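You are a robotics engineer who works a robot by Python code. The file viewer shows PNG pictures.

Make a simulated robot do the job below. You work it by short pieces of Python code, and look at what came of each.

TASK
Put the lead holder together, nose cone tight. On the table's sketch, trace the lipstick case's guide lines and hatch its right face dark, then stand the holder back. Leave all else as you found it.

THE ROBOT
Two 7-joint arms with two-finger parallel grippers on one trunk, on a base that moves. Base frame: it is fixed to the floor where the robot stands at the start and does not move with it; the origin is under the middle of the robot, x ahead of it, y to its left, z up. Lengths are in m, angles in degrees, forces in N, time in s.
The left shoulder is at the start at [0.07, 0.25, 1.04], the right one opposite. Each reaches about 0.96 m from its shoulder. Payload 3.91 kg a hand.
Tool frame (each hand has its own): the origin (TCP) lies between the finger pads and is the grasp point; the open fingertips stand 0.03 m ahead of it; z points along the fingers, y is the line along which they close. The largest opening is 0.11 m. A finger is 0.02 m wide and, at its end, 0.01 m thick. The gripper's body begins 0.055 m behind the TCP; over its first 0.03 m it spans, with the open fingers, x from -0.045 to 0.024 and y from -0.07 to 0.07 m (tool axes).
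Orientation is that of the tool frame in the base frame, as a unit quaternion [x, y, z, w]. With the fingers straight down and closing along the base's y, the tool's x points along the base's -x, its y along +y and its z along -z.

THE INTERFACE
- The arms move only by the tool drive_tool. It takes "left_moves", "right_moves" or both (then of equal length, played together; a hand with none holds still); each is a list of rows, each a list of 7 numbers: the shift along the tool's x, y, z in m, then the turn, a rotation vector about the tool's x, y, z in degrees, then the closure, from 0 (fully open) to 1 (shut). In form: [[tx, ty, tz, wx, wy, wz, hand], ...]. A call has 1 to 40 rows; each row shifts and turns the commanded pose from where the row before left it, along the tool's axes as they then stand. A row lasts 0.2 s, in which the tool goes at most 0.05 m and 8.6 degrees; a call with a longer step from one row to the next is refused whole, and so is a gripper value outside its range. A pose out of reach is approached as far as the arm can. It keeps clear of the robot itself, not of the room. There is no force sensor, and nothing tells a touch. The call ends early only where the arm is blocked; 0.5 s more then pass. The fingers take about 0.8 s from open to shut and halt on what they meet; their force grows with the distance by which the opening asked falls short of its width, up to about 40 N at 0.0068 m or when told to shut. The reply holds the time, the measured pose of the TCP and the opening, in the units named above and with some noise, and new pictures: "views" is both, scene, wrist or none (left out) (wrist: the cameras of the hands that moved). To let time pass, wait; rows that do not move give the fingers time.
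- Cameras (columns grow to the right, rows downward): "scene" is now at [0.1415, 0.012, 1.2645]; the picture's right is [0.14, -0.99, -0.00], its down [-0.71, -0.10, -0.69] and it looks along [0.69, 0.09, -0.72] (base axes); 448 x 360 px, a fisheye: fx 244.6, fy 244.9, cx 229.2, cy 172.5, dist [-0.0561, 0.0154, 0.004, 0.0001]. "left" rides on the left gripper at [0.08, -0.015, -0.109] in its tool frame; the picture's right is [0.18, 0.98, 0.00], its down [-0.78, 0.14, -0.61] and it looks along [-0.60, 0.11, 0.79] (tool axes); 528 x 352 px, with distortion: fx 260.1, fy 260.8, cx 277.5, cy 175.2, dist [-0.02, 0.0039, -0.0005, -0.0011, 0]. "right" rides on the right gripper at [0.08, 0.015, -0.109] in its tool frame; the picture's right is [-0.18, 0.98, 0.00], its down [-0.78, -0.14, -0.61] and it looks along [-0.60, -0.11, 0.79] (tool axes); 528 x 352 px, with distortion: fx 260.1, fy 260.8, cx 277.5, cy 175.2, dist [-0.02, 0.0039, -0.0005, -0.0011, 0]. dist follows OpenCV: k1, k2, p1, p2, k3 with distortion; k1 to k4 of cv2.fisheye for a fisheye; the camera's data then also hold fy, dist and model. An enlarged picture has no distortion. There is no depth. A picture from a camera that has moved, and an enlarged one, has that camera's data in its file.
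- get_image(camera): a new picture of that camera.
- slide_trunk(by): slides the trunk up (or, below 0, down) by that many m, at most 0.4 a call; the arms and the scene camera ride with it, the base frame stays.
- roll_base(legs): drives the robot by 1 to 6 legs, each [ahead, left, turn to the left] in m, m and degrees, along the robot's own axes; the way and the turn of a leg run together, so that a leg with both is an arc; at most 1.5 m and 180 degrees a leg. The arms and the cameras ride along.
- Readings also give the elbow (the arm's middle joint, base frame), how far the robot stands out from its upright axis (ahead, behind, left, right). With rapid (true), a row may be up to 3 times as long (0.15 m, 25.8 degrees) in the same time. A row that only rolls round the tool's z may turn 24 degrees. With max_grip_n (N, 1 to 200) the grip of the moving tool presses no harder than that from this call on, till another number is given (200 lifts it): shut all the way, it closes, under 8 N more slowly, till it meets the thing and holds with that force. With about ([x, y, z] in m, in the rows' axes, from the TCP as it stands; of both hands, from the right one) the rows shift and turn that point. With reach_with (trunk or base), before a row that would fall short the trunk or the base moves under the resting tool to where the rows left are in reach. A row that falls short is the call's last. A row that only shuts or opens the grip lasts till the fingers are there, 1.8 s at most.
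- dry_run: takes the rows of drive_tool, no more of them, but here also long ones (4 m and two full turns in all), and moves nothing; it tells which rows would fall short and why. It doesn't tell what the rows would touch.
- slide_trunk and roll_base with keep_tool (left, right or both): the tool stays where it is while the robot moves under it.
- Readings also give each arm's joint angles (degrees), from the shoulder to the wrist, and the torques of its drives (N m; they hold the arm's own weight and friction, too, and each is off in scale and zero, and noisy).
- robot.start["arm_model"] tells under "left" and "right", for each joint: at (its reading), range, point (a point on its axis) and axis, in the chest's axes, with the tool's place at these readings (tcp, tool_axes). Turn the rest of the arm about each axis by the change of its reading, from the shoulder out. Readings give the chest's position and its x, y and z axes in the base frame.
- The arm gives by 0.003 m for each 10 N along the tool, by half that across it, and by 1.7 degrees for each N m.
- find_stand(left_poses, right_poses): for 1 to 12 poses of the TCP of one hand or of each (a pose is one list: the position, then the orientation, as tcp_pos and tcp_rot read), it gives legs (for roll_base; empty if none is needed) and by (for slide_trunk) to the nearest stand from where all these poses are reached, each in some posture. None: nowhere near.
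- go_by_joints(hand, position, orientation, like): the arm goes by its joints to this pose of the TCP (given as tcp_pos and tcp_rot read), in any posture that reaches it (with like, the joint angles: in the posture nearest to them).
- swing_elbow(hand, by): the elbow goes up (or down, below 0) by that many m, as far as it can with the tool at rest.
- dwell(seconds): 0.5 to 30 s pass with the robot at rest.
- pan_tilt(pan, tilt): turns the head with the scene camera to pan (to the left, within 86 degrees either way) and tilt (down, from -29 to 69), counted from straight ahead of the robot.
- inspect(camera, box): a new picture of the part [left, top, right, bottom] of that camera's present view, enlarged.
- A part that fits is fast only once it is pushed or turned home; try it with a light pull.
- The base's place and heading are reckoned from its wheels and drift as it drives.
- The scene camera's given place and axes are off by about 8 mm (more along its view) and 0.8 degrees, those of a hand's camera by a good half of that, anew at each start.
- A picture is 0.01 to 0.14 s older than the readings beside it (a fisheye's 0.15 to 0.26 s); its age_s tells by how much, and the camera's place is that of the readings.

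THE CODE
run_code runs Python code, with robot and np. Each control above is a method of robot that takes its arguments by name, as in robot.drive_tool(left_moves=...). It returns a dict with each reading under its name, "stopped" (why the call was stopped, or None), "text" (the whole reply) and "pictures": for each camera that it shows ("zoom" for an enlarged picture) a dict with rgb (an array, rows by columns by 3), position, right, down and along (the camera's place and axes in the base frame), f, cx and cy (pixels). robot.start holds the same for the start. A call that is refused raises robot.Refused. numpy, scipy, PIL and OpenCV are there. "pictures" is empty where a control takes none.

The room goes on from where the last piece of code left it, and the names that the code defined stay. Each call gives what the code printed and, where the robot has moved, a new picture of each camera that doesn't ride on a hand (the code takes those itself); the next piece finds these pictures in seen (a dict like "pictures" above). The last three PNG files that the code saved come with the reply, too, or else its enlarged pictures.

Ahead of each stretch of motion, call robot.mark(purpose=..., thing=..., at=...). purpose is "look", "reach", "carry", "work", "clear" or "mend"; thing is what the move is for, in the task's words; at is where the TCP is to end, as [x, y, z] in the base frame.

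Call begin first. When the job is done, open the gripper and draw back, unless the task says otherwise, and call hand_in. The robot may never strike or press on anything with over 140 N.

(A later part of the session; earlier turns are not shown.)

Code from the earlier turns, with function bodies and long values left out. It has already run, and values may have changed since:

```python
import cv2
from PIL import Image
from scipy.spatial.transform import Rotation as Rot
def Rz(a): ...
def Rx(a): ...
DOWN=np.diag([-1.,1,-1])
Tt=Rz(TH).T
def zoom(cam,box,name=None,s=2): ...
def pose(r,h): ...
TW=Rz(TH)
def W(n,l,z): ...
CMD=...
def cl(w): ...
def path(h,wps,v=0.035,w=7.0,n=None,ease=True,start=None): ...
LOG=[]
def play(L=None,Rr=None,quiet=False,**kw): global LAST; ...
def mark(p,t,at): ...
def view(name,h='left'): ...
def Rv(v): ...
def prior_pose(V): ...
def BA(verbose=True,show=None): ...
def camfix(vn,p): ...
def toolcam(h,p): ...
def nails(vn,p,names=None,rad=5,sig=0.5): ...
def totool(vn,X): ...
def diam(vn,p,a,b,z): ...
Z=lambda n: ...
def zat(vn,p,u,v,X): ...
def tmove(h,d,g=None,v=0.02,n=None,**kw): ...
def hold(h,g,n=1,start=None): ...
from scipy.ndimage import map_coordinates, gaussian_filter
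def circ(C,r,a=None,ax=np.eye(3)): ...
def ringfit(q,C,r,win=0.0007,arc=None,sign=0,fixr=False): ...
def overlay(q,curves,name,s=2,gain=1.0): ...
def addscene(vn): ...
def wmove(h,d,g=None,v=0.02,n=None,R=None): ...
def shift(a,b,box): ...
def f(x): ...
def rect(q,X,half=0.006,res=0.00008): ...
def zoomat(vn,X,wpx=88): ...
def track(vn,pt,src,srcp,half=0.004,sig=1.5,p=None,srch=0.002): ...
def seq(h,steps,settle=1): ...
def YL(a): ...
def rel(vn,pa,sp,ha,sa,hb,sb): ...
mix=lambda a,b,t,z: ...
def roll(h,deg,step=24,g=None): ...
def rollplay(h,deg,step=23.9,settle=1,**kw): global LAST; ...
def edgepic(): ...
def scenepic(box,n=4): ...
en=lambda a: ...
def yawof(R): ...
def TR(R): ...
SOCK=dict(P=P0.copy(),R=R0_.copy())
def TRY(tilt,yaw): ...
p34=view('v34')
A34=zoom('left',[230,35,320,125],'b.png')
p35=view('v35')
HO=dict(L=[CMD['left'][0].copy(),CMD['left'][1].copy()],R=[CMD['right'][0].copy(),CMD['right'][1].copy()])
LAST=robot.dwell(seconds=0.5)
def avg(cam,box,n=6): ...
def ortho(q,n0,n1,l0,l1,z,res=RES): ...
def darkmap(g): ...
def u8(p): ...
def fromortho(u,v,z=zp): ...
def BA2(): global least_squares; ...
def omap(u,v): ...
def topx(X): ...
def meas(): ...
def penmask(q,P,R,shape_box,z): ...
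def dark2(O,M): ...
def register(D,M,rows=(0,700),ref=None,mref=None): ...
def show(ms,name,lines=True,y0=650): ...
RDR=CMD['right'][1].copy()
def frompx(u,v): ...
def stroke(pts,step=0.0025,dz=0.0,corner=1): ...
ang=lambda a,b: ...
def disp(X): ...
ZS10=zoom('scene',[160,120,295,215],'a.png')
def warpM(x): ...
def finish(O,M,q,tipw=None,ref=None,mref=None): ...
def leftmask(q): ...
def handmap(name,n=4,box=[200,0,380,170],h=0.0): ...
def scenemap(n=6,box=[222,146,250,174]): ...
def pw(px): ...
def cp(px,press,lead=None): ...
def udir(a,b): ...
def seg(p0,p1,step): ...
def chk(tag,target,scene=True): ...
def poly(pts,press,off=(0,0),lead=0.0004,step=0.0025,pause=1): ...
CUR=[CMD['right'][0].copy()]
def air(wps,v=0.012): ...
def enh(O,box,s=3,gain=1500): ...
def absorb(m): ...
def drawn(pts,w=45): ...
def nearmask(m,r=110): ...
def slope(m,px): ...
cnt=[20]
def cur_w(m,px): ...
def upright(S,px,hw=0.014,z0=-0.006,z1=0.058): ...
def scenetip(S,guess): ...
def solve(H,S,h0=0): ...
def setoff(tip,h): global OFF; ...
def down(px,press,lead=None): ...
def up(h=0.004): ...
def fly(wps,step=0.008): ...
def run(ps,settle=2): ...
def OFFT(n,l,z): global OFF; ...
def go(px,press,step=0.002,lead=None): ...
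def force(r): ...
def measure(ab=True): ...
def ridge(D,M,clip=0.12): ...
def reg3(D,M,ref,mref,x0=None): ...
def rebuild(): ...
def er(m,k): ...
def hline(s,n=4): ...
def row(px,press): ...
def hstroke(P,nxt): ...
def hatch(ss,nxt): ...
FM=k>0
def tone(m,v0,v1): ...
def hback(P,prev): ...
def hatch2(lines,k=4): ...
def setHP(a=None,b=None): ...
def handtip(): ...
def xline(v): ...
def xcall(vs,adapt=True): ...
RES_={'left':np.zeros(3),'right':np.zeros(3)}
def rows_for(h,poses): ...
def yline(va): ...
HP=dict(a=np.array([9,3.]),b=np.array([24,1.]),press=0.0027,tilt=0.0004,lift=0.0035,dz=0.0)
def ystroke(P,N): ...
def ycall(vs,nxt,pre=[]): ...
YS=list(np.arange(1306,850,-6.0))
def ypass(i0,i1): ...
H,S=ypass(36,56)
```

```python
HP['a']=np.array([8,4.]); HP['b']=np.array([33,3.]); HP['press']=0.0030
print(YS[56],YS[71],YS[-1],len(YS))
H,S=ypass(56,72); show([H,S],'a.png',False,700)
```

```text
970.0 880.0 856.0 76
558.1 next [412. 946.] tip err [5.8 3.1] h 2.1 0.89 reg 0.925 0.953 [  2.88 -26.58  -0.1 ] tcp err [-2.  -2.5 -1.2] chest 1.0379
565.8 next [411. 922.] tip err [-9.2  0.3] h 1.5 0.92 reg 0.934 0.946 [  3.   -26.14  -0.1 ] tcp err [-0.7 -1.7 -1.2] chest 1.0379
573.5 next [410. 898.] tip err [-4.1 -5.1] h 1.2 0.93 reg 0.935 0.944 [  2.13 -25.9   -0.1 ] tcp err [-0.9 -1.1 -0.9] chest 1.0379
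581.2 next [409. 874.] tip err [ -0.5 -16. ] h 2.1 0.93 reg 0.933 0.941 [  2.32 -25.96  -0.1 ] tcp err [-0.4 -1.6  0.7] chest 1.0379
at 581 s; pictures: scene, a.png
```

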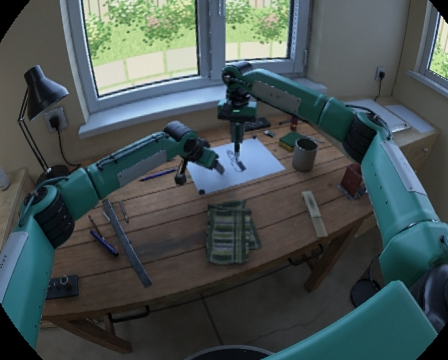

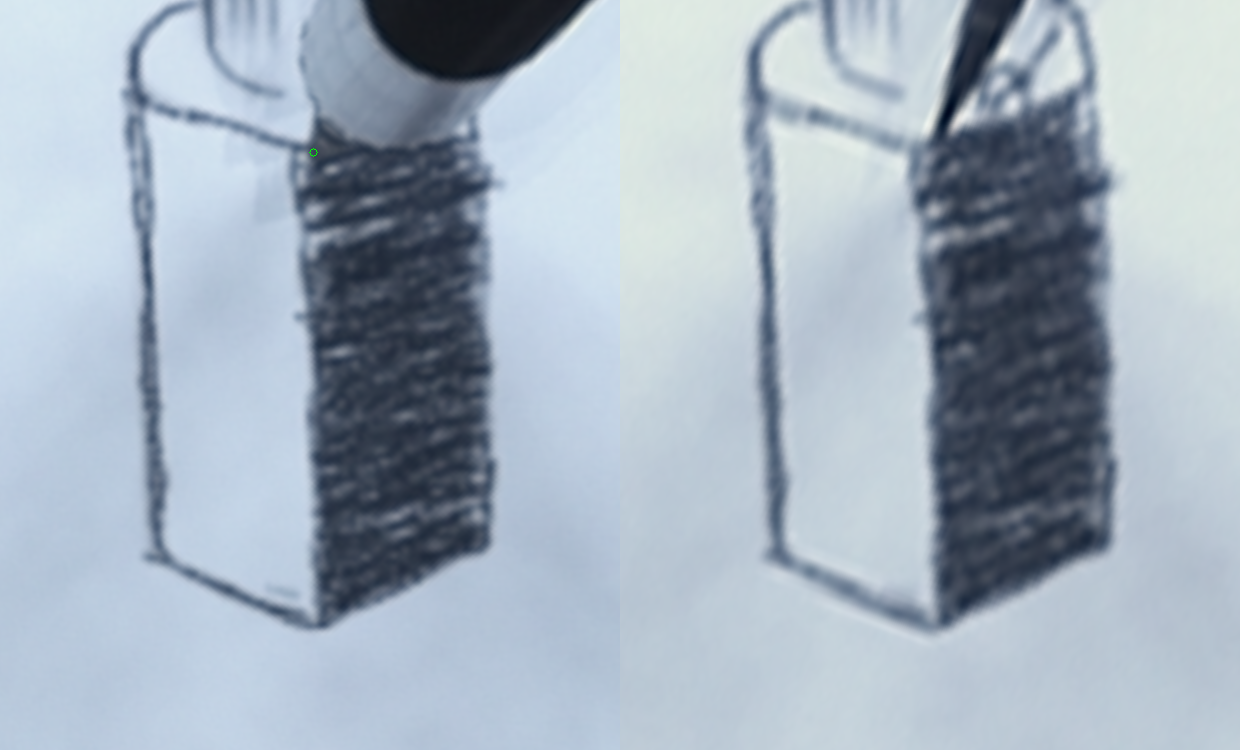

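```python
HP['a']=np.array([7,15.]); HP['b']=np.array([33,14.])
H,S=ycall([868,876,897,904],926,pre=[row(yline(868)[0]+HP['a'],-0.0012)])
H,S=ycall([926,932,938,944],944)
show([H,S],'a.png',False,700)
```

```text
589.1 next [411. 926.] tip err [-5.2  7.1] h 1.2 0.91 reg 0.933 0.951 [  2.77 -26.71  -0.1 ] tcp err [-1.3 -1.5 -1. ] chest 1.0403
596.8 next [412. 944.] tip err [-13.9  12.1] h 2.9 0.9 reg 0.93 0.952 [  2.75 -27.03  -0.11] tcp err [-1.1 -1.9 -0.2] chest 1.0403
at 597 s; pictures: scene, a.png
```

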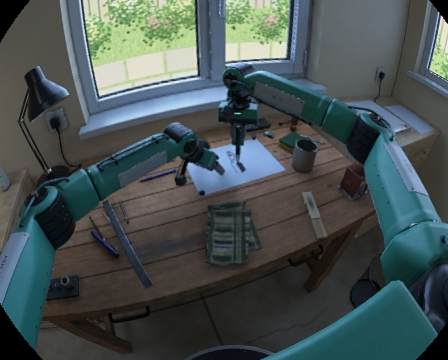

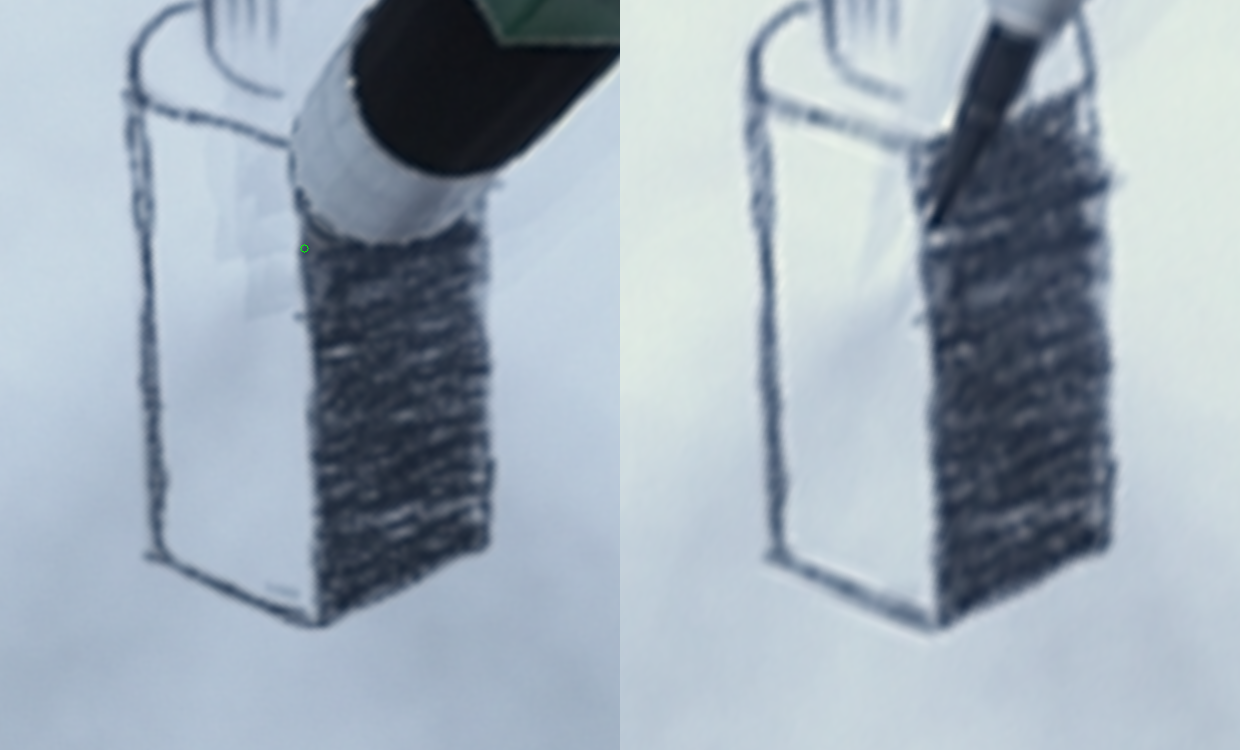

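```python
mark('work','darken the strip along the right edge',cp((585,1235),0.002))
r=run(air([((470,880),0.005),((574,785),0.004),((576,792),0.0018)],v=0.008),2)
H,S,tip,h=measure(ab=False); show([H,S],'a.png',True,700)
```

```text
right t 598.3 T [ 0.9735 -0.4176  0.8709] err mm [-0.2 -1.4  0.3] deg [ 0.11 -0.01 -0.27] w 0.0146 q [86.4, 35.1, -79.1, 64.8, -96.5, 96.5, -120.4] tq [29.79, 0.1, 7.72, 1.71, 0.02, -0.17, 0.0]
reg [ 22.41 -16.62  -0.08] 0.943 [  2.49 -26.46  -0.08] 0.958 tip [560.1 780.3] h 2.62 0.95 [5.6 1.8] F (np.float64(0.1), np.float64(0.1))
at 598 s; pictures: scene, a.png
```

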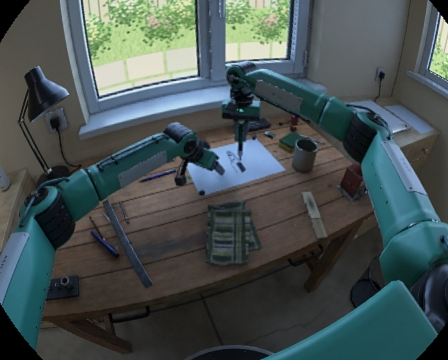

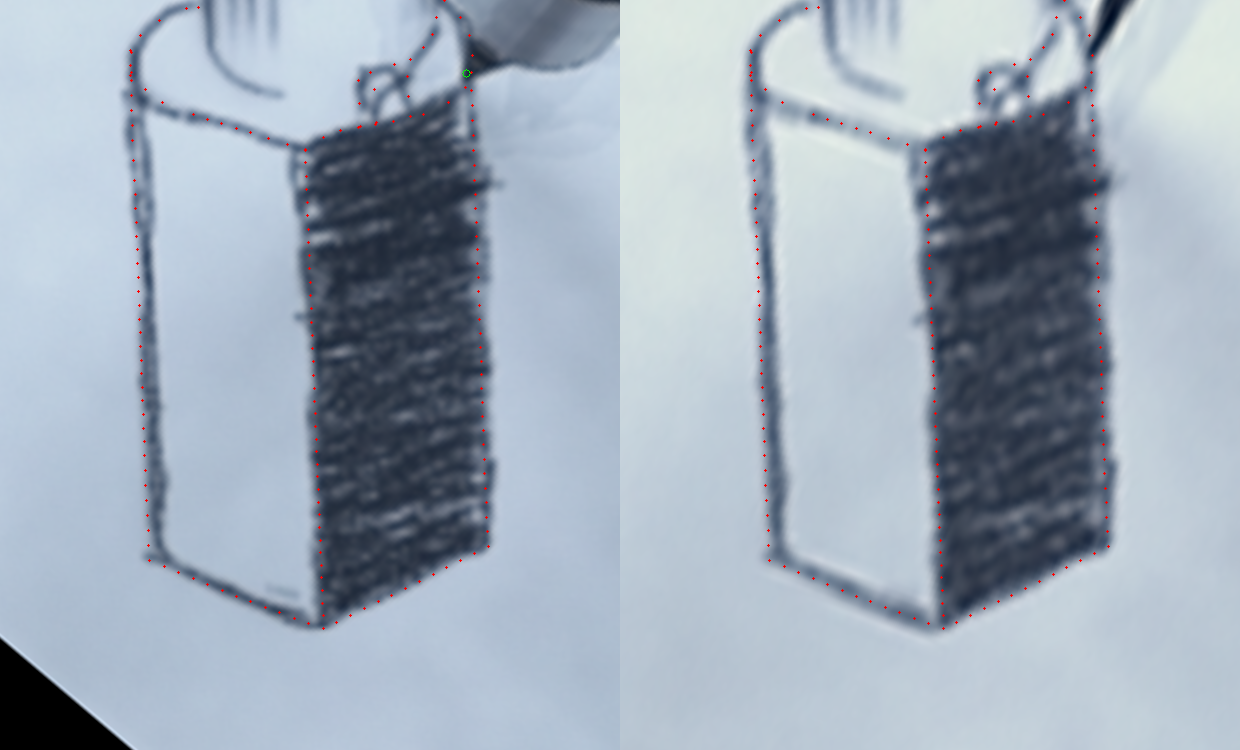

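```python
ps=down((581,807),0.0022); ps+=[ps[-1]]
ps+=go((578,860),0.0022,0.002)+go((578,920),0.0022,0.002)+go((581,1020),0.0022,0.002)
r=run(ps,2)
H,S,tip,h=measure(ab=False); show([H,S],'a.png',True,700)
```

```text
right t 602.2 T [ 0.9509 -0.4174  0.8683] err mm [-0.1 -0.7  1.7] deg [ 0.09 -0.35 -0.11] w 0.0146 q [85.5, 38.5, -78.8, 71.7, -96.3, 96.3, -117.1] tq [24.26, 0.72, 6.43, 1.58, 0.33, 0.3, 0.0]
reg [ 9.49 -2.91  0.08] 0.842 [  3.07 -14.76   0.15] 0.699 tip [572.1 987.1] h -0.27 0.91 [1.1 0.4] F (np.float64(6.5), np.float64(5.1))
at 602 s; pictures: scene, a.png
```

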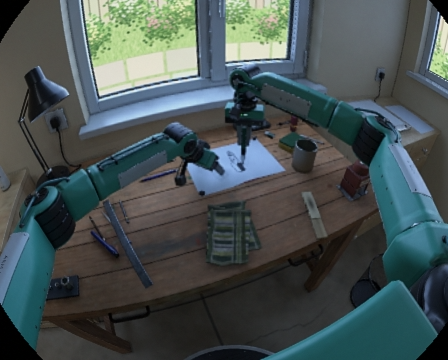

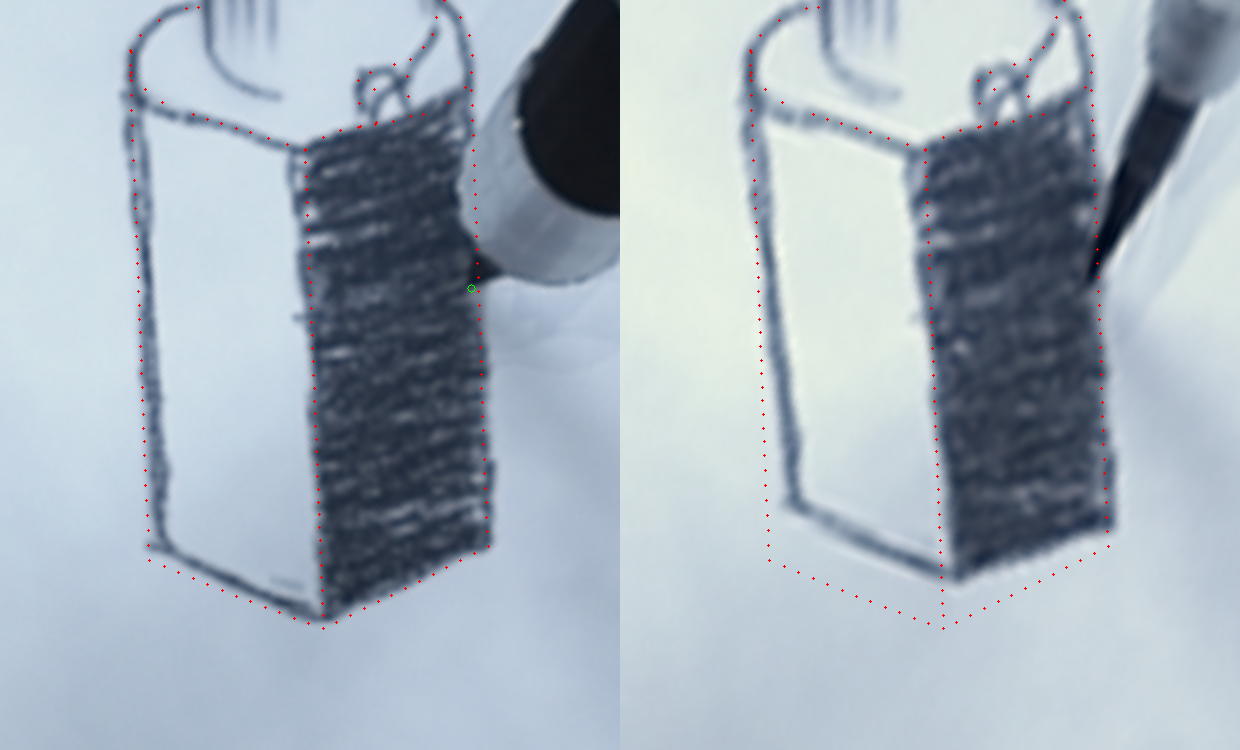

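```python
ps=go((586,1060),0.0021,0.0025)+go((591,1252),0.0021,0.0025); ps+=[ps[-1]]
ps+=go((592,1222),0.0016,0.0015); ps+=[ps[-1]]
t=CUR[0]+np.array([0,0,0.008]); ps+=seg(CUR[0],t,0.003); CUR[0]=t
r=play(None,ps,quiet=True)
t=CUR[0]+TW@np.array([0,-0.022,0.012]); mark('clear','lead holder (lift off the drawing)',t)
ps=path('right',[(t,RDR,1.0)],v=0.012); CUR[0]=t; r=run(ps,2)
cnt[0]+=1; H=handmap('r%d'%cnt[0],n=3,box=[230,0,420,190]); S=scenemap(n=3); print(H['score'],S['score'],S['x'])
show([H,S],'a.png',False,600); show([H,S],'b.png',True,600)
```

```text
right t 607.6 T [ 0.9287 -0.4414  0.8892] err mm [-2.1 -1.5  2. ] deg [-0.01 -0.11 -0.27] w 0.0146 q [86.5, 42.8, -77.9, 76.2, -94.9, 98.7, -116.8] tq [27.3, 0.56, 8.66, 1.55, 0.07, -0.13, -0.05]
0.947 0.946 [  2.39 -21.14   0.05]
at 608 s; pictures: scene, a.png, b.png
```

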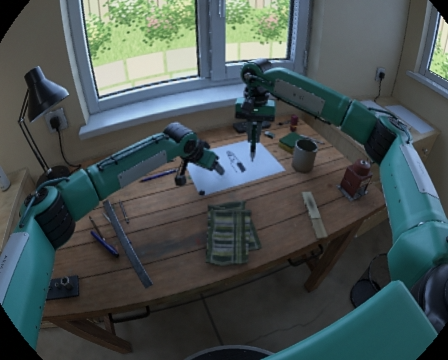

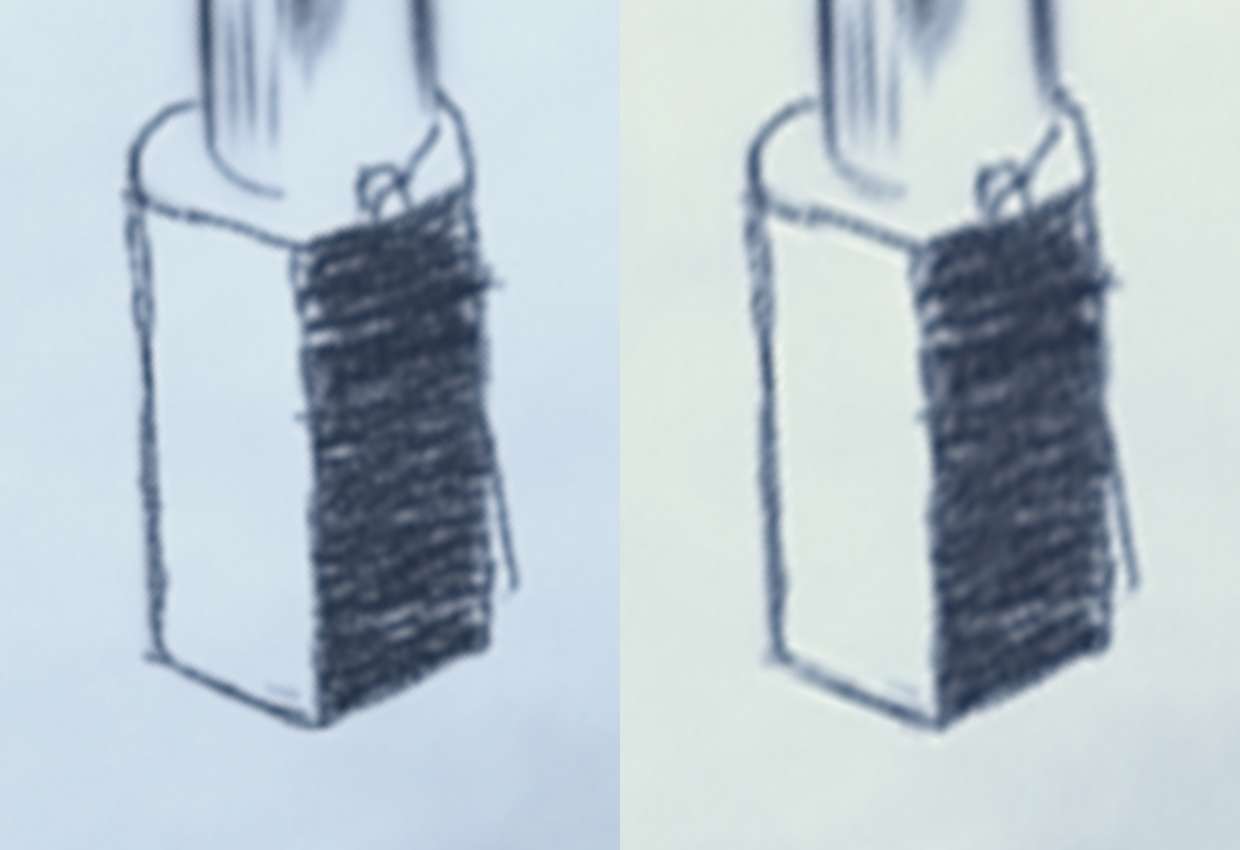

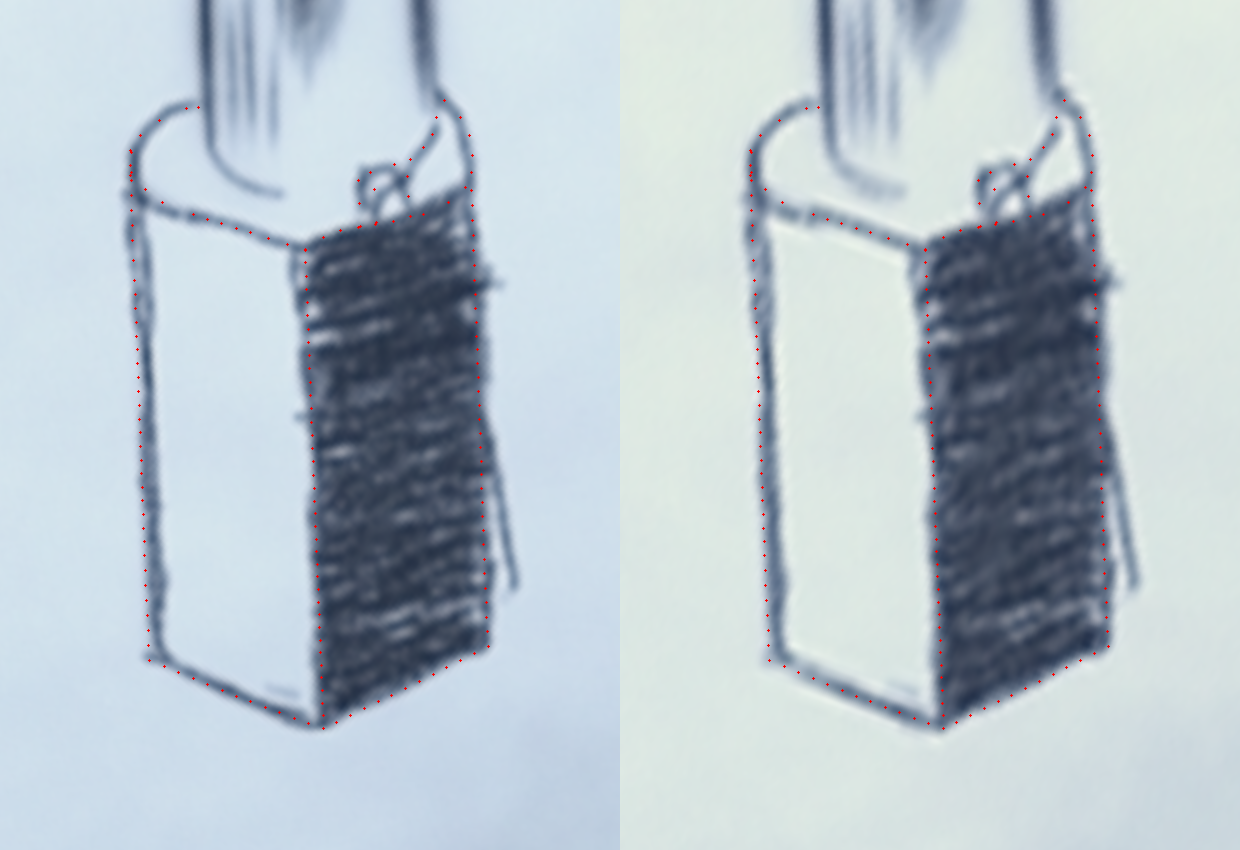

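```python
p=avg('scene',[212,138,268,194],8); g=p['rgb'][...,1].astype(np.float32)
g2=gaussian_filter(g,0.7); bg=gaussian_filter(cv2.morphologyEx(g2,cv2.MORPH_CLOSE,np.ones((9,9),np.uint8)),2)
Image.fromarray(cv2.resize(np.clip(255-(1-g2/np.maximum(bg,1))*2500,0,255).astype(np.uint8),None,fx=2.2,fy=2.2,interpolation=cv2.INTER_CUBIC)).save('a.png')
Image.fromarray(np.hstack([enh(H['O'],(180,620,640,900),s=2,gain=1200)])).save('b.png')
D=1-H['O'][...,1]/np.median(H['O'][900:1250,300:380,1]); er=cv2.erode(FM.astype(np.uint8),np.ones((11,11),np.uint8))>0
print('face tone mean',D[er].mean(),'pct',np.percentile(D[er],[1,5,25,50]), 'left face',D[900:1250,290:380].mean())
print(HO, SOCK); print(Tt@CMD['left'][0],Tt@CMD['left'][1],CMD['left'][2])
for i,l in enumerate(LOG[40:64]): print(i+40,l[0],l[3]['time_s'],(Tt@l[1]).round(3),np.degrees(Rot.from_matrix(Tt@l[2]).as_rotvec()).round(0),l[3][l[0]+'_gripper_width'],l[3][l[0]+'_joint angles'])
```

```text
face tone mean 0.6598767 pct [0.372 0.507 0.629 0.678] left face 0.0010392531
{'L': [array([ 0.6308, -0.2547,  0.97  ]), array([[-0.9345, -0.0801, -0.3469],
       [ 0.3457,  0.0296, -0.9379],
       [ 0.0854, -0.9963, -0.    ]])], 'R': [array([ 0.5963, -0.3496,  0.9701]), array([[-0.8122,  0.4689,  0.3469],
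       [ 0.3005, -0.1735,  0.9379],
       [ 0.5   ,  0.866 , -0.    ]])]} {'P': array([ 0.6781, -0.077 ,  0.8885]), 'R': array([[ 0.4894,  0.872 ,  0.0068],
       [ 0.8721, -0.4894, -0.0044],
       [-0.0005,  0.008 , -1.    ]])}
[ 0.9575 -0.3014  0.7786] [[-0.5099  0.7885  0.3439]
 [ 0.6537  0.6151 -0.4409]
 [-0.5592 -0.     -0.829 ]] 0.2727272727272727
40 left 102.5 [0.663 0.163 0.892] [-134.  120.   -1.] 0.0159 [72.4, 63.2, -64.5, 129.9, 89.9, -102.2, 161.0]
41 left 102.9 [0.663 0.163 0.891] [-134.  120.   -1.] 0.0158 [72.4, 63.1, -64.5, 129.9, 89.8, -102.2, 161.0]
42 left 105.7 [0.663 0.163 0.891] [ 69. 166.   0.] 0.0157 [71.2, 63.0, -63.4, 130.0, 89.4, -102.5, 20.3]
43 left 108.0 [0.663 0.163 0.888] [117. 137.   0.] 0.0157 [72.5, 63.1, -64.5, 129.8, 89.9, -102.1, -15.8]
44 left 116.2 [ 0.68 -0.02  0.97] [   5. -125.  125.] 0.0155 [41.3, 56.7, -46.9, 125.2, 140.1, -36.0, 28.1]
45 right 116.2 [ 0.68  -0.205  0.97 ] [ -30. -110. -110.] 0.0322 [39.5, 54.8, -44.7, 125.8, -44.1, 35.9, -123.0]
46 right 118.1 [ 0.68  -0.121  0.97 ] [ -30. -110. -110.] 0.0221 [50.6, 45.2, -57.7, 125.3, -58.4, 26.1, -109.4]
47 right 118.7 [ 0.68  -0.121  0.97 ] [ -30. -110. -110.] 0.0146 [50.4, 45.1, -57.5, 125.3, -58.4, 26.1, -109.8]
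48 left 119.3 [ 0.68 -0.02  0.97] [   5. -125.  125.] 0.0335 [42.3, 56.8, -46.8, 125.4, 140.0, -35.9, 29.5]
49 right 124.0 [ 0.974 -0.412  0.904] [ -47. -174.    0.] 0.0146 [88.4, 34.3, -77.8, 64.6, -96.3, 99.5, -119.9]
50 right 127.8 [ 0.918 -0.403  0.876] [ -47. -174.    0.] 0.0146 [84.7, 41.2, -77.5, 80.4, -95.7, 98.1, -111.1]
51 right 129.1 [ 0.918 -0.404  0.868] [ -47. -174.    0.] 0.0146 [84.2, 41.3, -77.7, 80.1, -96.0, 97.5, -111.6]
52 right 129.9 [ 0.918 -0.404  0.868] [ -47. -174.    0.] 0.0146 [84.1, 41.3, -77.7, 80.2, -96.0, 97.4, -111.5]
53 right 130.6 [ 0.918 -0.404  0.867] [ -47. -174.    0.] 0.0146 [84.1, 41.4, -77.7, 80.2, -96.0, 97.4, -111.5]
54 right 131.3 [ 0.918 -0.404  0.866] [ -47. -174.    0.] 0.0146 [84.1, 41.3, -77.8, 80.2, -96.1, 97.3, -111.5]
55 right 135.8 [ 0.965 -0.401  0.866] [ -47. -174.    0.] 0.0146 [85.3, 35.0, -78.3, 67.6, -97.0, 96.9, -117.7]
56 left 141.8 [ 0.991 -0.297  0.794] [ 60. 135. -18.] 0.0804 [81.0, -5.6, -87.4, 49.6, 75.4, -53.2, 9.6]
57 right 141.8 [ 0.965 -0.401  0.878] [ -47. -174.    0.] 0.0146 [86.2, 35.2, -78.0, 68.2, -96.8, 97.7, -117.3]
58 left 143.4 [ 0.991 -0.297  0.782] [ 60. 135. -18.] 0.0792 [81.0, -5.7, -88.9, 49.3, 76.3, -52.1, 9.7]
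59 left 143.9 [ 0.991 -0.297  0.781] [ 60. 135. -18.] 0.0794 [80.9, -5.8, -88.9, 49.1, 76.3, -52.0, 9.5]
60 left 144.7 [ 0.991 -0.297  0.78 ] [ 60. 135. -18.] 0.0794 [80.8, -5.6, -88.8, 49.4, 76.1, -51.8, 9.6]
61 left 146.1 [ 0.974 -0.299  0.78 ] [ 62. 134. -19.] 0.0794 [80.7, -4.0, -89.0, 53.9, 75.2, -52.1, 10.8]
62 left 150.9 [ 0.958 -0.301  0.779] [ 65. 133. -20.] 0.0794 [80.3, -2.3, -89.0, 58.4, 74.2, -52.0, 11.7]
63 right 152.2 [ 0.969 -0.399  0.87 ] [ -47. -174.    0.] 0.0146 [87.2, 34.6, -80.5, 66.8, -95.5, 96.2, -117.8]
at 608 s; pictures: a.png, b.png
```

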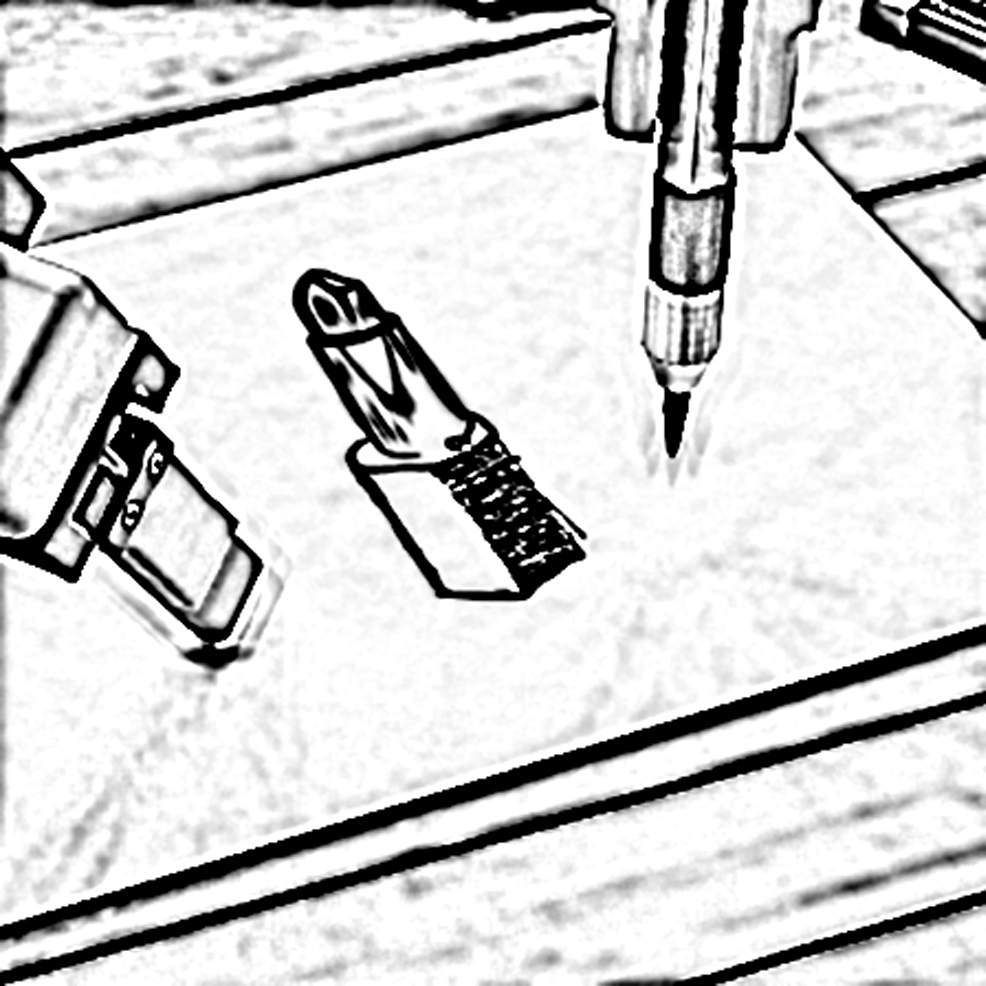

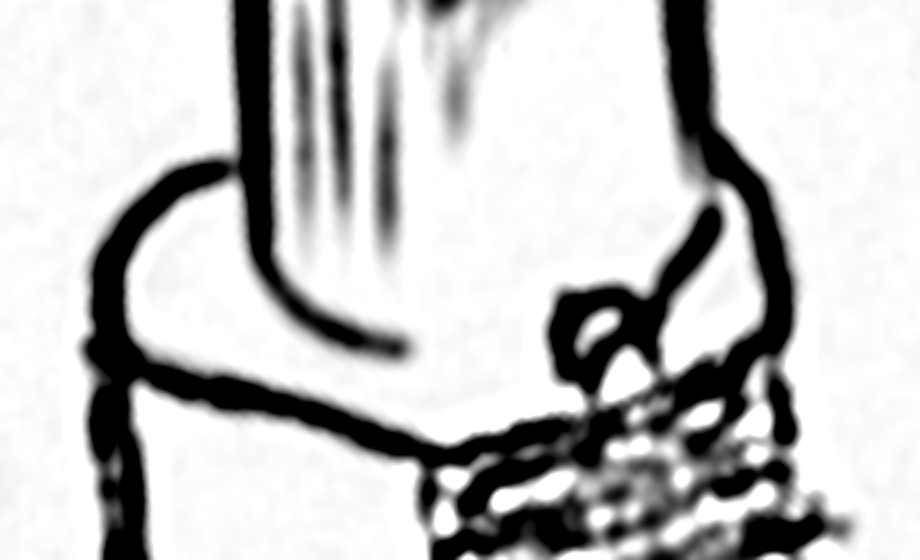

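```python
PL0,RL0,_=CMD['left']; PL0=PL0.copy()
mid=Rv(Rot.from_matrix(RL0@HO['L'][1].T).as_rotvec()*0.8)@HO['L'][1]
l1=path('left',[(PL0+[0,0,0.016],None,None)],n=3,ease=False)
l2=path('left',[(W(0.89,-0.20,0.875),mid,cl(0.065)),(HO['L'][0],HO['L'][1],cl(0.033))],v=0.032,w=6.5,start=list(l1[-1]))
Lp=l1+l2
r2=path('right',[(W(0.87,-0.39,0.95),TR(Rx(22)@DOWN)@Rz(30),None),(W(0.74,-0.28,0.972),TR(Rx(65)@DOWN)@Rz(30),None),(W(0.68,-0.19,0.9701),HO['R'][1],None)],v=0.03,w=7.0)
Rp=[tuple(CMD['right'])]*6+r2
N=max(len(Lp),len(Rp))+2; Lp+=[Lp[-1]]*(N-len(Lp)); Rp+=[Rp[-1]]*(N-len(Rp)); print(len(l2),len(r2),N)
def cloud(P,R,pen=False,w=0.04):
    pts=[[x,y,z] for x in(-0.01,0.01) for y in(-w,w) for z in(0.03,0,-0.03)]+[[x,y,z] for x in(-0.045,0.024) for y in(-0.07,0,0.07) for z in(-0.055,-0.085,-0.13)]+[[0.1,y,-0.11] for y in(-0.04,0,0.04)]
    if pen: pts+=[[0,0,z] for z in(0.05,0.08,0.116)]
    return P+np.array(pts)@R.T
from scipy.spatial.distance import cdist
print([round(cdist(cloud(l[0],l[1],w=0.045),cloud(r_[0],r_[1],True,0.02)).min(),3) for l,r_ in zip(Lp,Rp)])
print([round(cloud(l[0],l[1],w=0.05)[:,2].min(),3) for l in Lp])
sv={k:v.copy() for k,v in RES_.items()}
print(robot.dry_run(left_moves=rows_for('left',Lp),right_moves=rows_for('right',Rp))['text']); RES_.update(sv)
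```

```text
21 17 26
[np.float64(0.073), np.float64(0.073), np.float64(0.073), np.float64(0.079), np.float64(0.08), np.float64(0.087), np.float64(0.099), np.float64(0.112), np.float64(0.125), np.float64(0.134), np.float64(0.124), np.float64(0.113), np.float64(0.103), np.float64(0.093), np.float64(0.084), np.float64(0.077), np.float64(0.069), np.float64(0.061), np.float64(0.053), np.float64(0.047), np.float64(0.045), np.float64(0.045), np.float64(0.047), np.float64(0.052), np.float64(0.052), np.float64(0.052)]
[np.float64(0.753), np.float64(0.759), np.float64(0.764), np.float64(0.768), np.float64(0.774), np.float64(0.784), np.float64(0.796), np.float64(0.81), np.float64(0.823), np.float64(0.832), np.float64(0.836), np.float64(0.841), np.float64(0.846), np.float64(0.851), np.float64(0.857), np.float64(0.864), np.float64(0.871), np.float64(0.879), np.float64(0.887), np.float64(0.891), np.float64(0.895), np.float64(0.896), np.float64(0.896), np.float64(0.896), np.float64(0.896), np.float64(0.896)]
every row is in reach
at 608 s; pictures: scene
```

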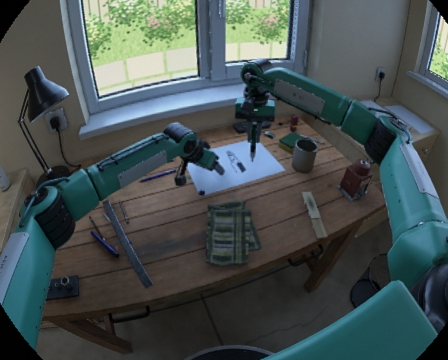

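```python
Lp=l1+l2; Rp=[tuple(CMD['right'])]*8+r2
N=max(len(Lp),len(Rp))+2; Lp+=[Lp[-1]]*(N-len(Lp)); Rp+=[Rp[-1]]*(N-len(Rp))
print(min(cdist(cloud(l[0],l[1],w=0.055*(1-l[2])+0.005),cloud(r_[0],r_[1],True,0.02)).min() for l,r_ in zip(Lp,Rp)))
mark('carry','lead holder, back to the left hand',W(0.68,-0.19,0.97))
r=play(Lp,Rp)
pl=view('v60'); pr=view('r70','right')
Image.fromarray(np.vstack([pl['rgb'],pr['rgb']])).resize((1056,1408),Image.LANCZOS).save('a.png')
Zs=zoom('scene',[160,120,295,215],'b.png')
Image.fromarray(cv2.resize(ZS10['rgb'],None,fx=2,fy=2,interpolation=cv2.INTER_CUBIC)).save('c.png')
```

```text
0.03367201926496393
left t 613.7 T [ 0.6805 -0.0188  0.9702] err mm [0.5 1.2 0.2] deg [ 0.16 -0.18  0.49] w 0.0328 q [43.5, 57.0, -46.2, 125.8, 139.6, -35.9, 31.4] tq [10.8, 7.22, 8.02, 2.83, 0.5, 0.25, -0.04]
right t 613.7 T [ 0.678  -0.1918  0.9702] err mm [-2.  -1.8  0.1] deg [ 0.06  0.08 -0.21] w 0.0146 q [44.9, 54.4, -48.3, 126.8, -45.3, 32.9, -119.2] tq [16.58, 7.02, 7.16, 3.55, 0.43, -0.66, 0.03]
at 614 s; pictures: scene, a.png, b.png, c.png
```

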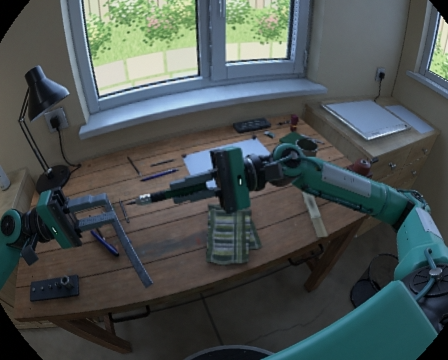

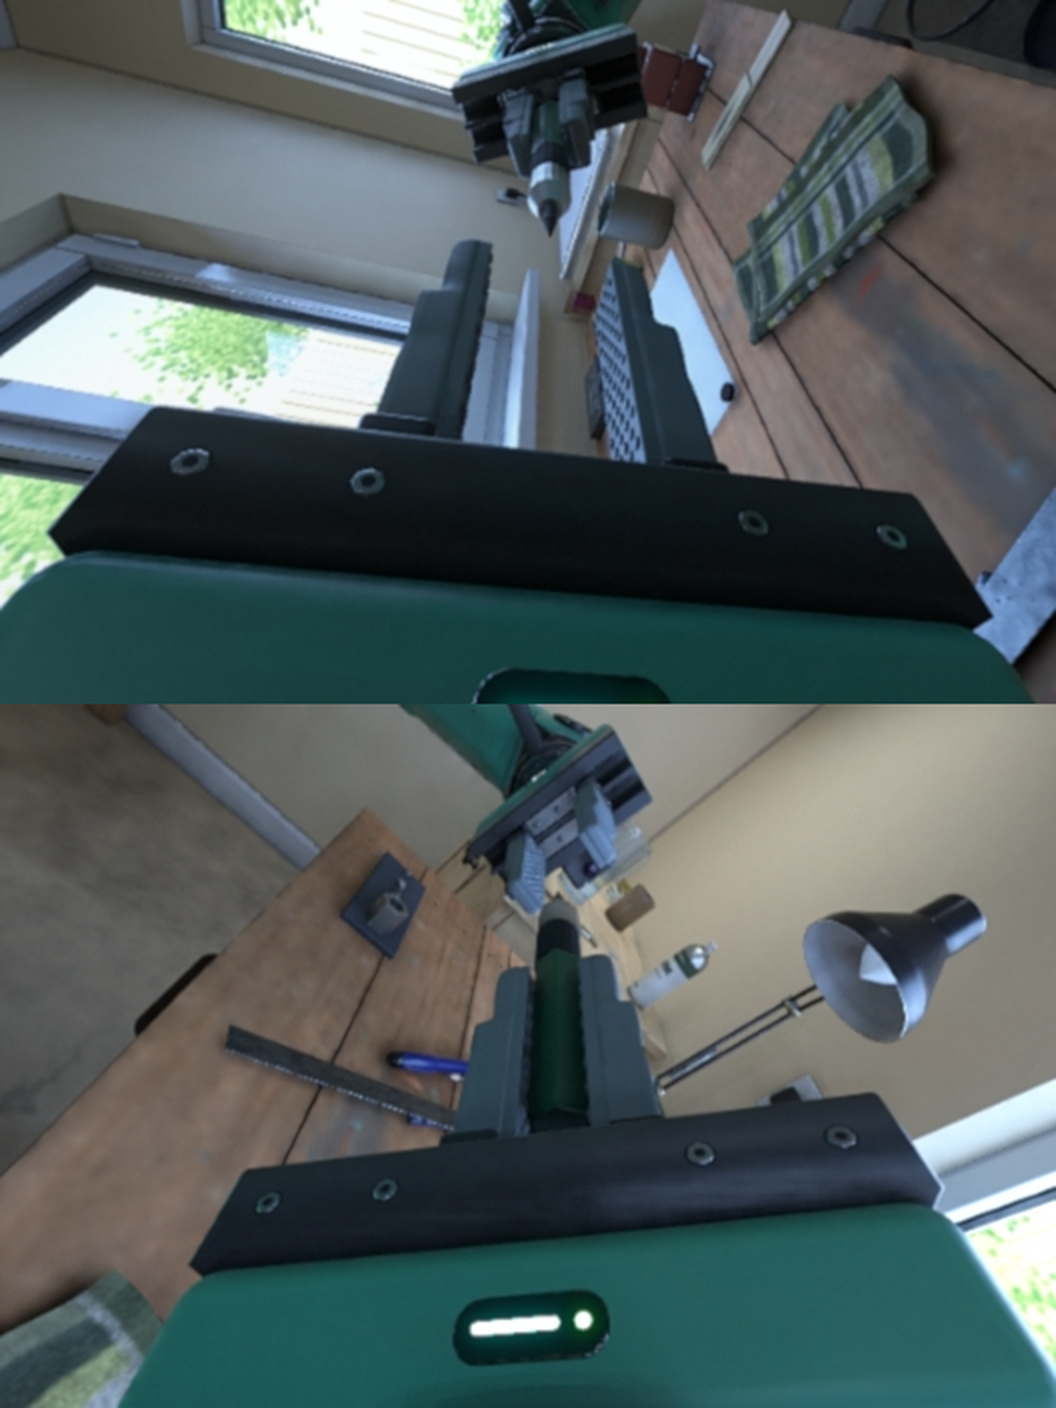

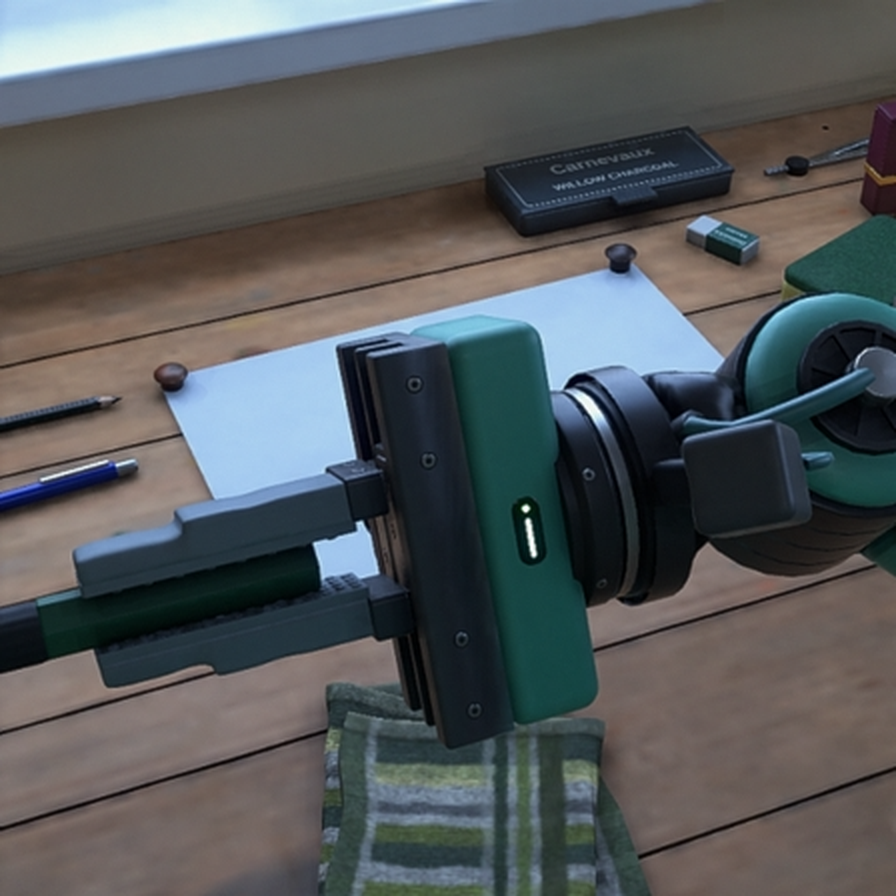

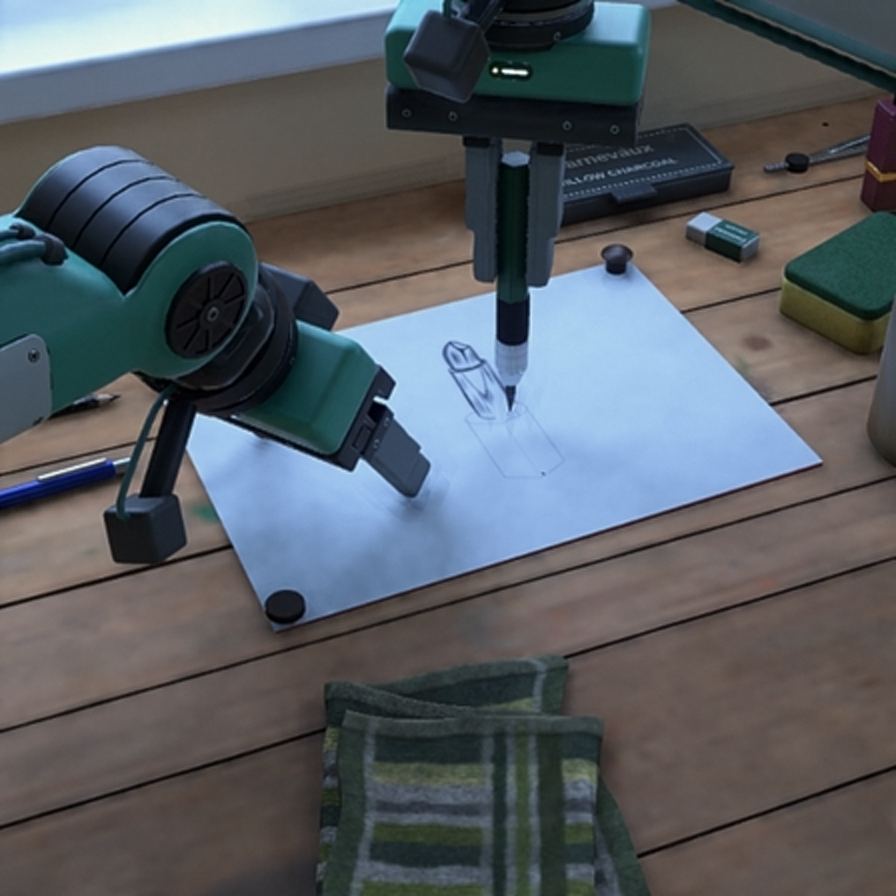

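```python
def relpose(r):
    Pl,Rl=pose(r,'left'); Pr,Rr_=pose(r,'right'); return (Rl.T@(Pr+Rr_@np.array([-0.0007,0,0.085])-Pl)*1000).round(1),np.degrees(Rot.from_matrix(Rl.T@Rr_@(HO['L'][1].T@HO['R'][1]).T).as_rotvec()).round(2)
for i in (46,47,48): print(relpose(LOG[i][3]),(Tt@(pose(LOG[i][3],'right')[0]-HO['R'][0])*1000).round(1),(Tt@(pose(LOG[i][3],'left')[0]-HO['L'][0])*1000).round(1))
print('now',relpose(LAST))
tgt=HO['R'][0]+TW@np.array([0.0012,0.002,0.0]); mark('carry','lead holder, cone into the left fingers',tgt)
ps=path('right',[(tgt,HO['R'][1],None)],v=0.016); r=play(None,ps+[ps[-1]]*2); print(relpose(r))
pl=view('v61'); A61=zoom('left',[230,35,320,125]); B61=zoom('left',[225,60,345,210])
im=np.hstack([cv2.resize(x['rgb'][30:220,200:360],None,fx=4,fy=4,interpolation=cv2.INTER_CUBIC) for x in (p35,pl)]); Image.fromarray(np.clip(im*1.5,0,255).astype(np.uint8)).save('a.png')
```

```text
(array([ 0.5,  0.9, 16.2]), array([ 0.11,  0.21, -0.41])) [-0.7 -0.1 -0.4] [0.8 0.2 0.4]
(array([ 0.6,  1. , 16.2]), array([ 0.1 ,  0.14, -0.33])) [-0.8  0.3 -0.6] [0.8 0.5 0.3]
(array([ 1.4,  1. , 15.8]), array([-0.26,  0.22,  0.19])) [-1.   0.3 -0.6] [1.2 0.2 0.4]
now (array([ 2.3,  0.2, 88. ]), array([ 0.05,  0.71, -0.26]))
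right t 616.1 T [ 0.6801 -0.1194  0.9694] err mm [-1.6 -0.4 -0.7] deg [ 0.06  0.08 -0.21] w 0.0146 q [55.1, 46.3, -60.7, 125.8, -56.2, 23.9, -109.3] tq [18.02, 3.64, 7.72, 3.25, 0.35, -0.74, -0.03]
(array([-0.4,  0.9, 16. ]), array([ 0.03,  0.79, -0.18]))
at 616 s; pictures: scene, a.png
```

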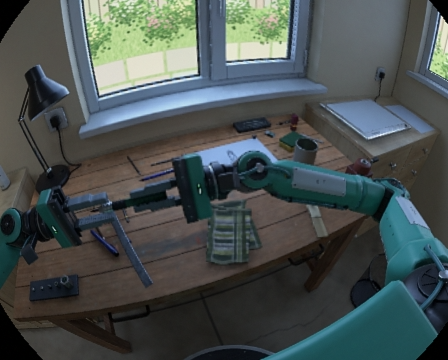

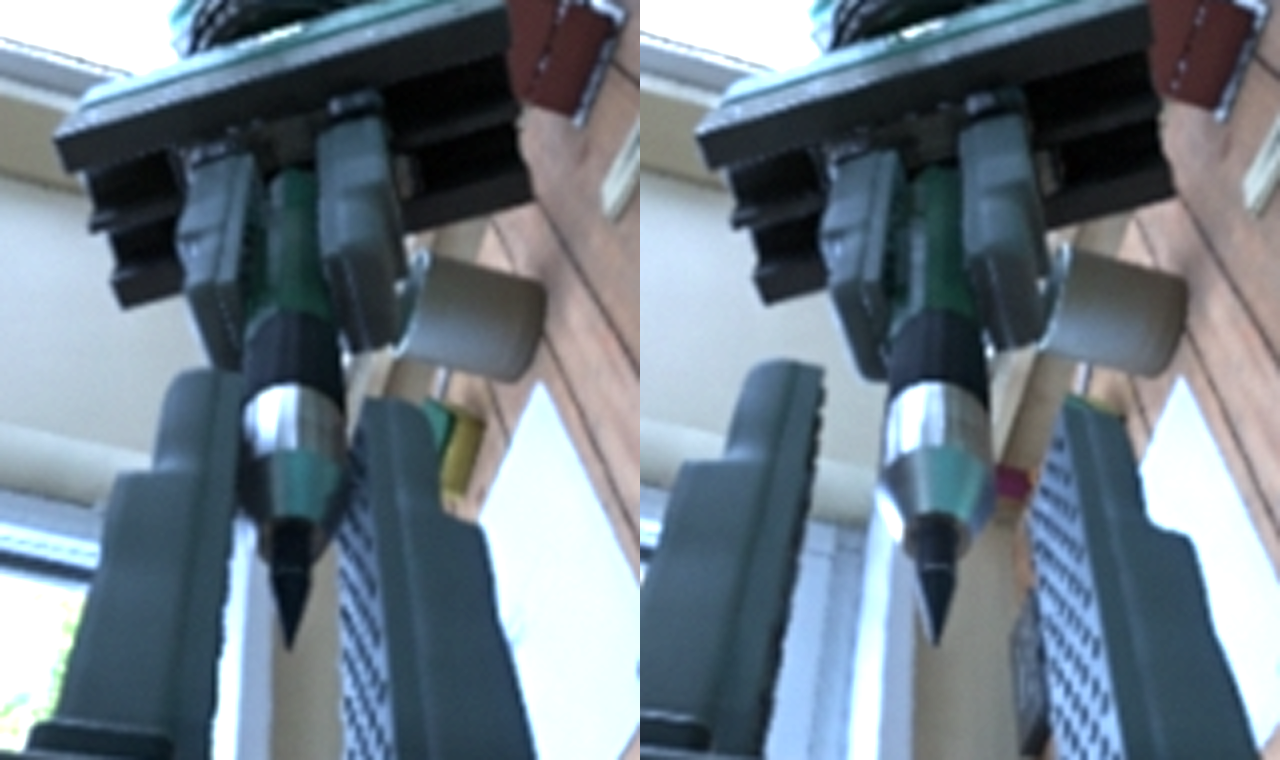

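```python
mark('reach','lead holder (left hand takes the nose cone)',CMD['left'][0])
r=play(hold('left',1.0),None,max_grip_n=200); print(relpose(r))
pl=view('v62')
mark('clear','lead holder (right hand lets go)',W(0.68,-0.40,0.985))
if 0.0145<r['left_gripper_width']<0.0175:
    r=play(None,hold('right',cl(0.034)),quiet=True)
    P0=CMD['right'][0].copy()
    ps=path('right',[(P0+W(0,-0.085,0),None,cl(0.036)),(W(0.68,-0.40,0.985),None,0.0)],v=0.03)
    sv={k:v.copy() for k,v in RES_.items()}; d=robot.dry_run(right_moves=rows_for('right',ps))['text']; RES_.update(sv); print(d)
    if d.startswith('every'): r=play(None,ps+[ps[-1]]); print(Tt@np.array(r['right_elbow']))
pl2=view('v63'); A63=zoom('left',[230,35,320,125]); B63=zoom('left',[225,60,345,210])
im=np.hstack([cv2.resize(x['rgb'][50:220,220:330],None,fx=4,fy=4,interpolation=cv2.INTER_CUBIC) for x in (p34,pl,pl2)]); Image.fromarray(np.clip(im*1.5,0,255).astype(np.uint8)).save('a.png')
Image.fromarray(np.clip(np.hstack([cv2.resize(x['rgb'],None,fx=1.6,fy=1.6,interpolation=cv2.INTER_CUBIC) for x in (A34,A63)])*1.4,0,255).astype(np.uint8)).save('b.png')
```

```text
left t 616.7 T [ 0.6802 -0.0186  0.97  ] err mm [0.2 1.4 0. ] deg [0.12 0.06 0.57] w 0.0157 q [43.8, 57.1, -46.2, 125.9, 139.6, -35.8, 31.8] tq [10.39, 6.73, 8.94, 3.37, 0.85, 0.21, -0.1]
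(array([-0.9,  0.1, 15.9]), array([-0.16,  0.89,  0.03]))
every row is in reach
right t 620.3 T [ 0.6793 -0.4007  0.9861] err mm [-0.7 -0.7  1.1] deg [-0.1  -0.13  0.01] w 0.1099 q [20.7, 79.7, -22.0, 116.4, -11.2, 59.8, -146.4] tq [11.32, 16.19, 7.93, 1.61, 0.7, -0.13, 0.03]
[ 0.3451 -0.7619  0.9684]
at 620 s; pictures: scene, a.png, b.png
```

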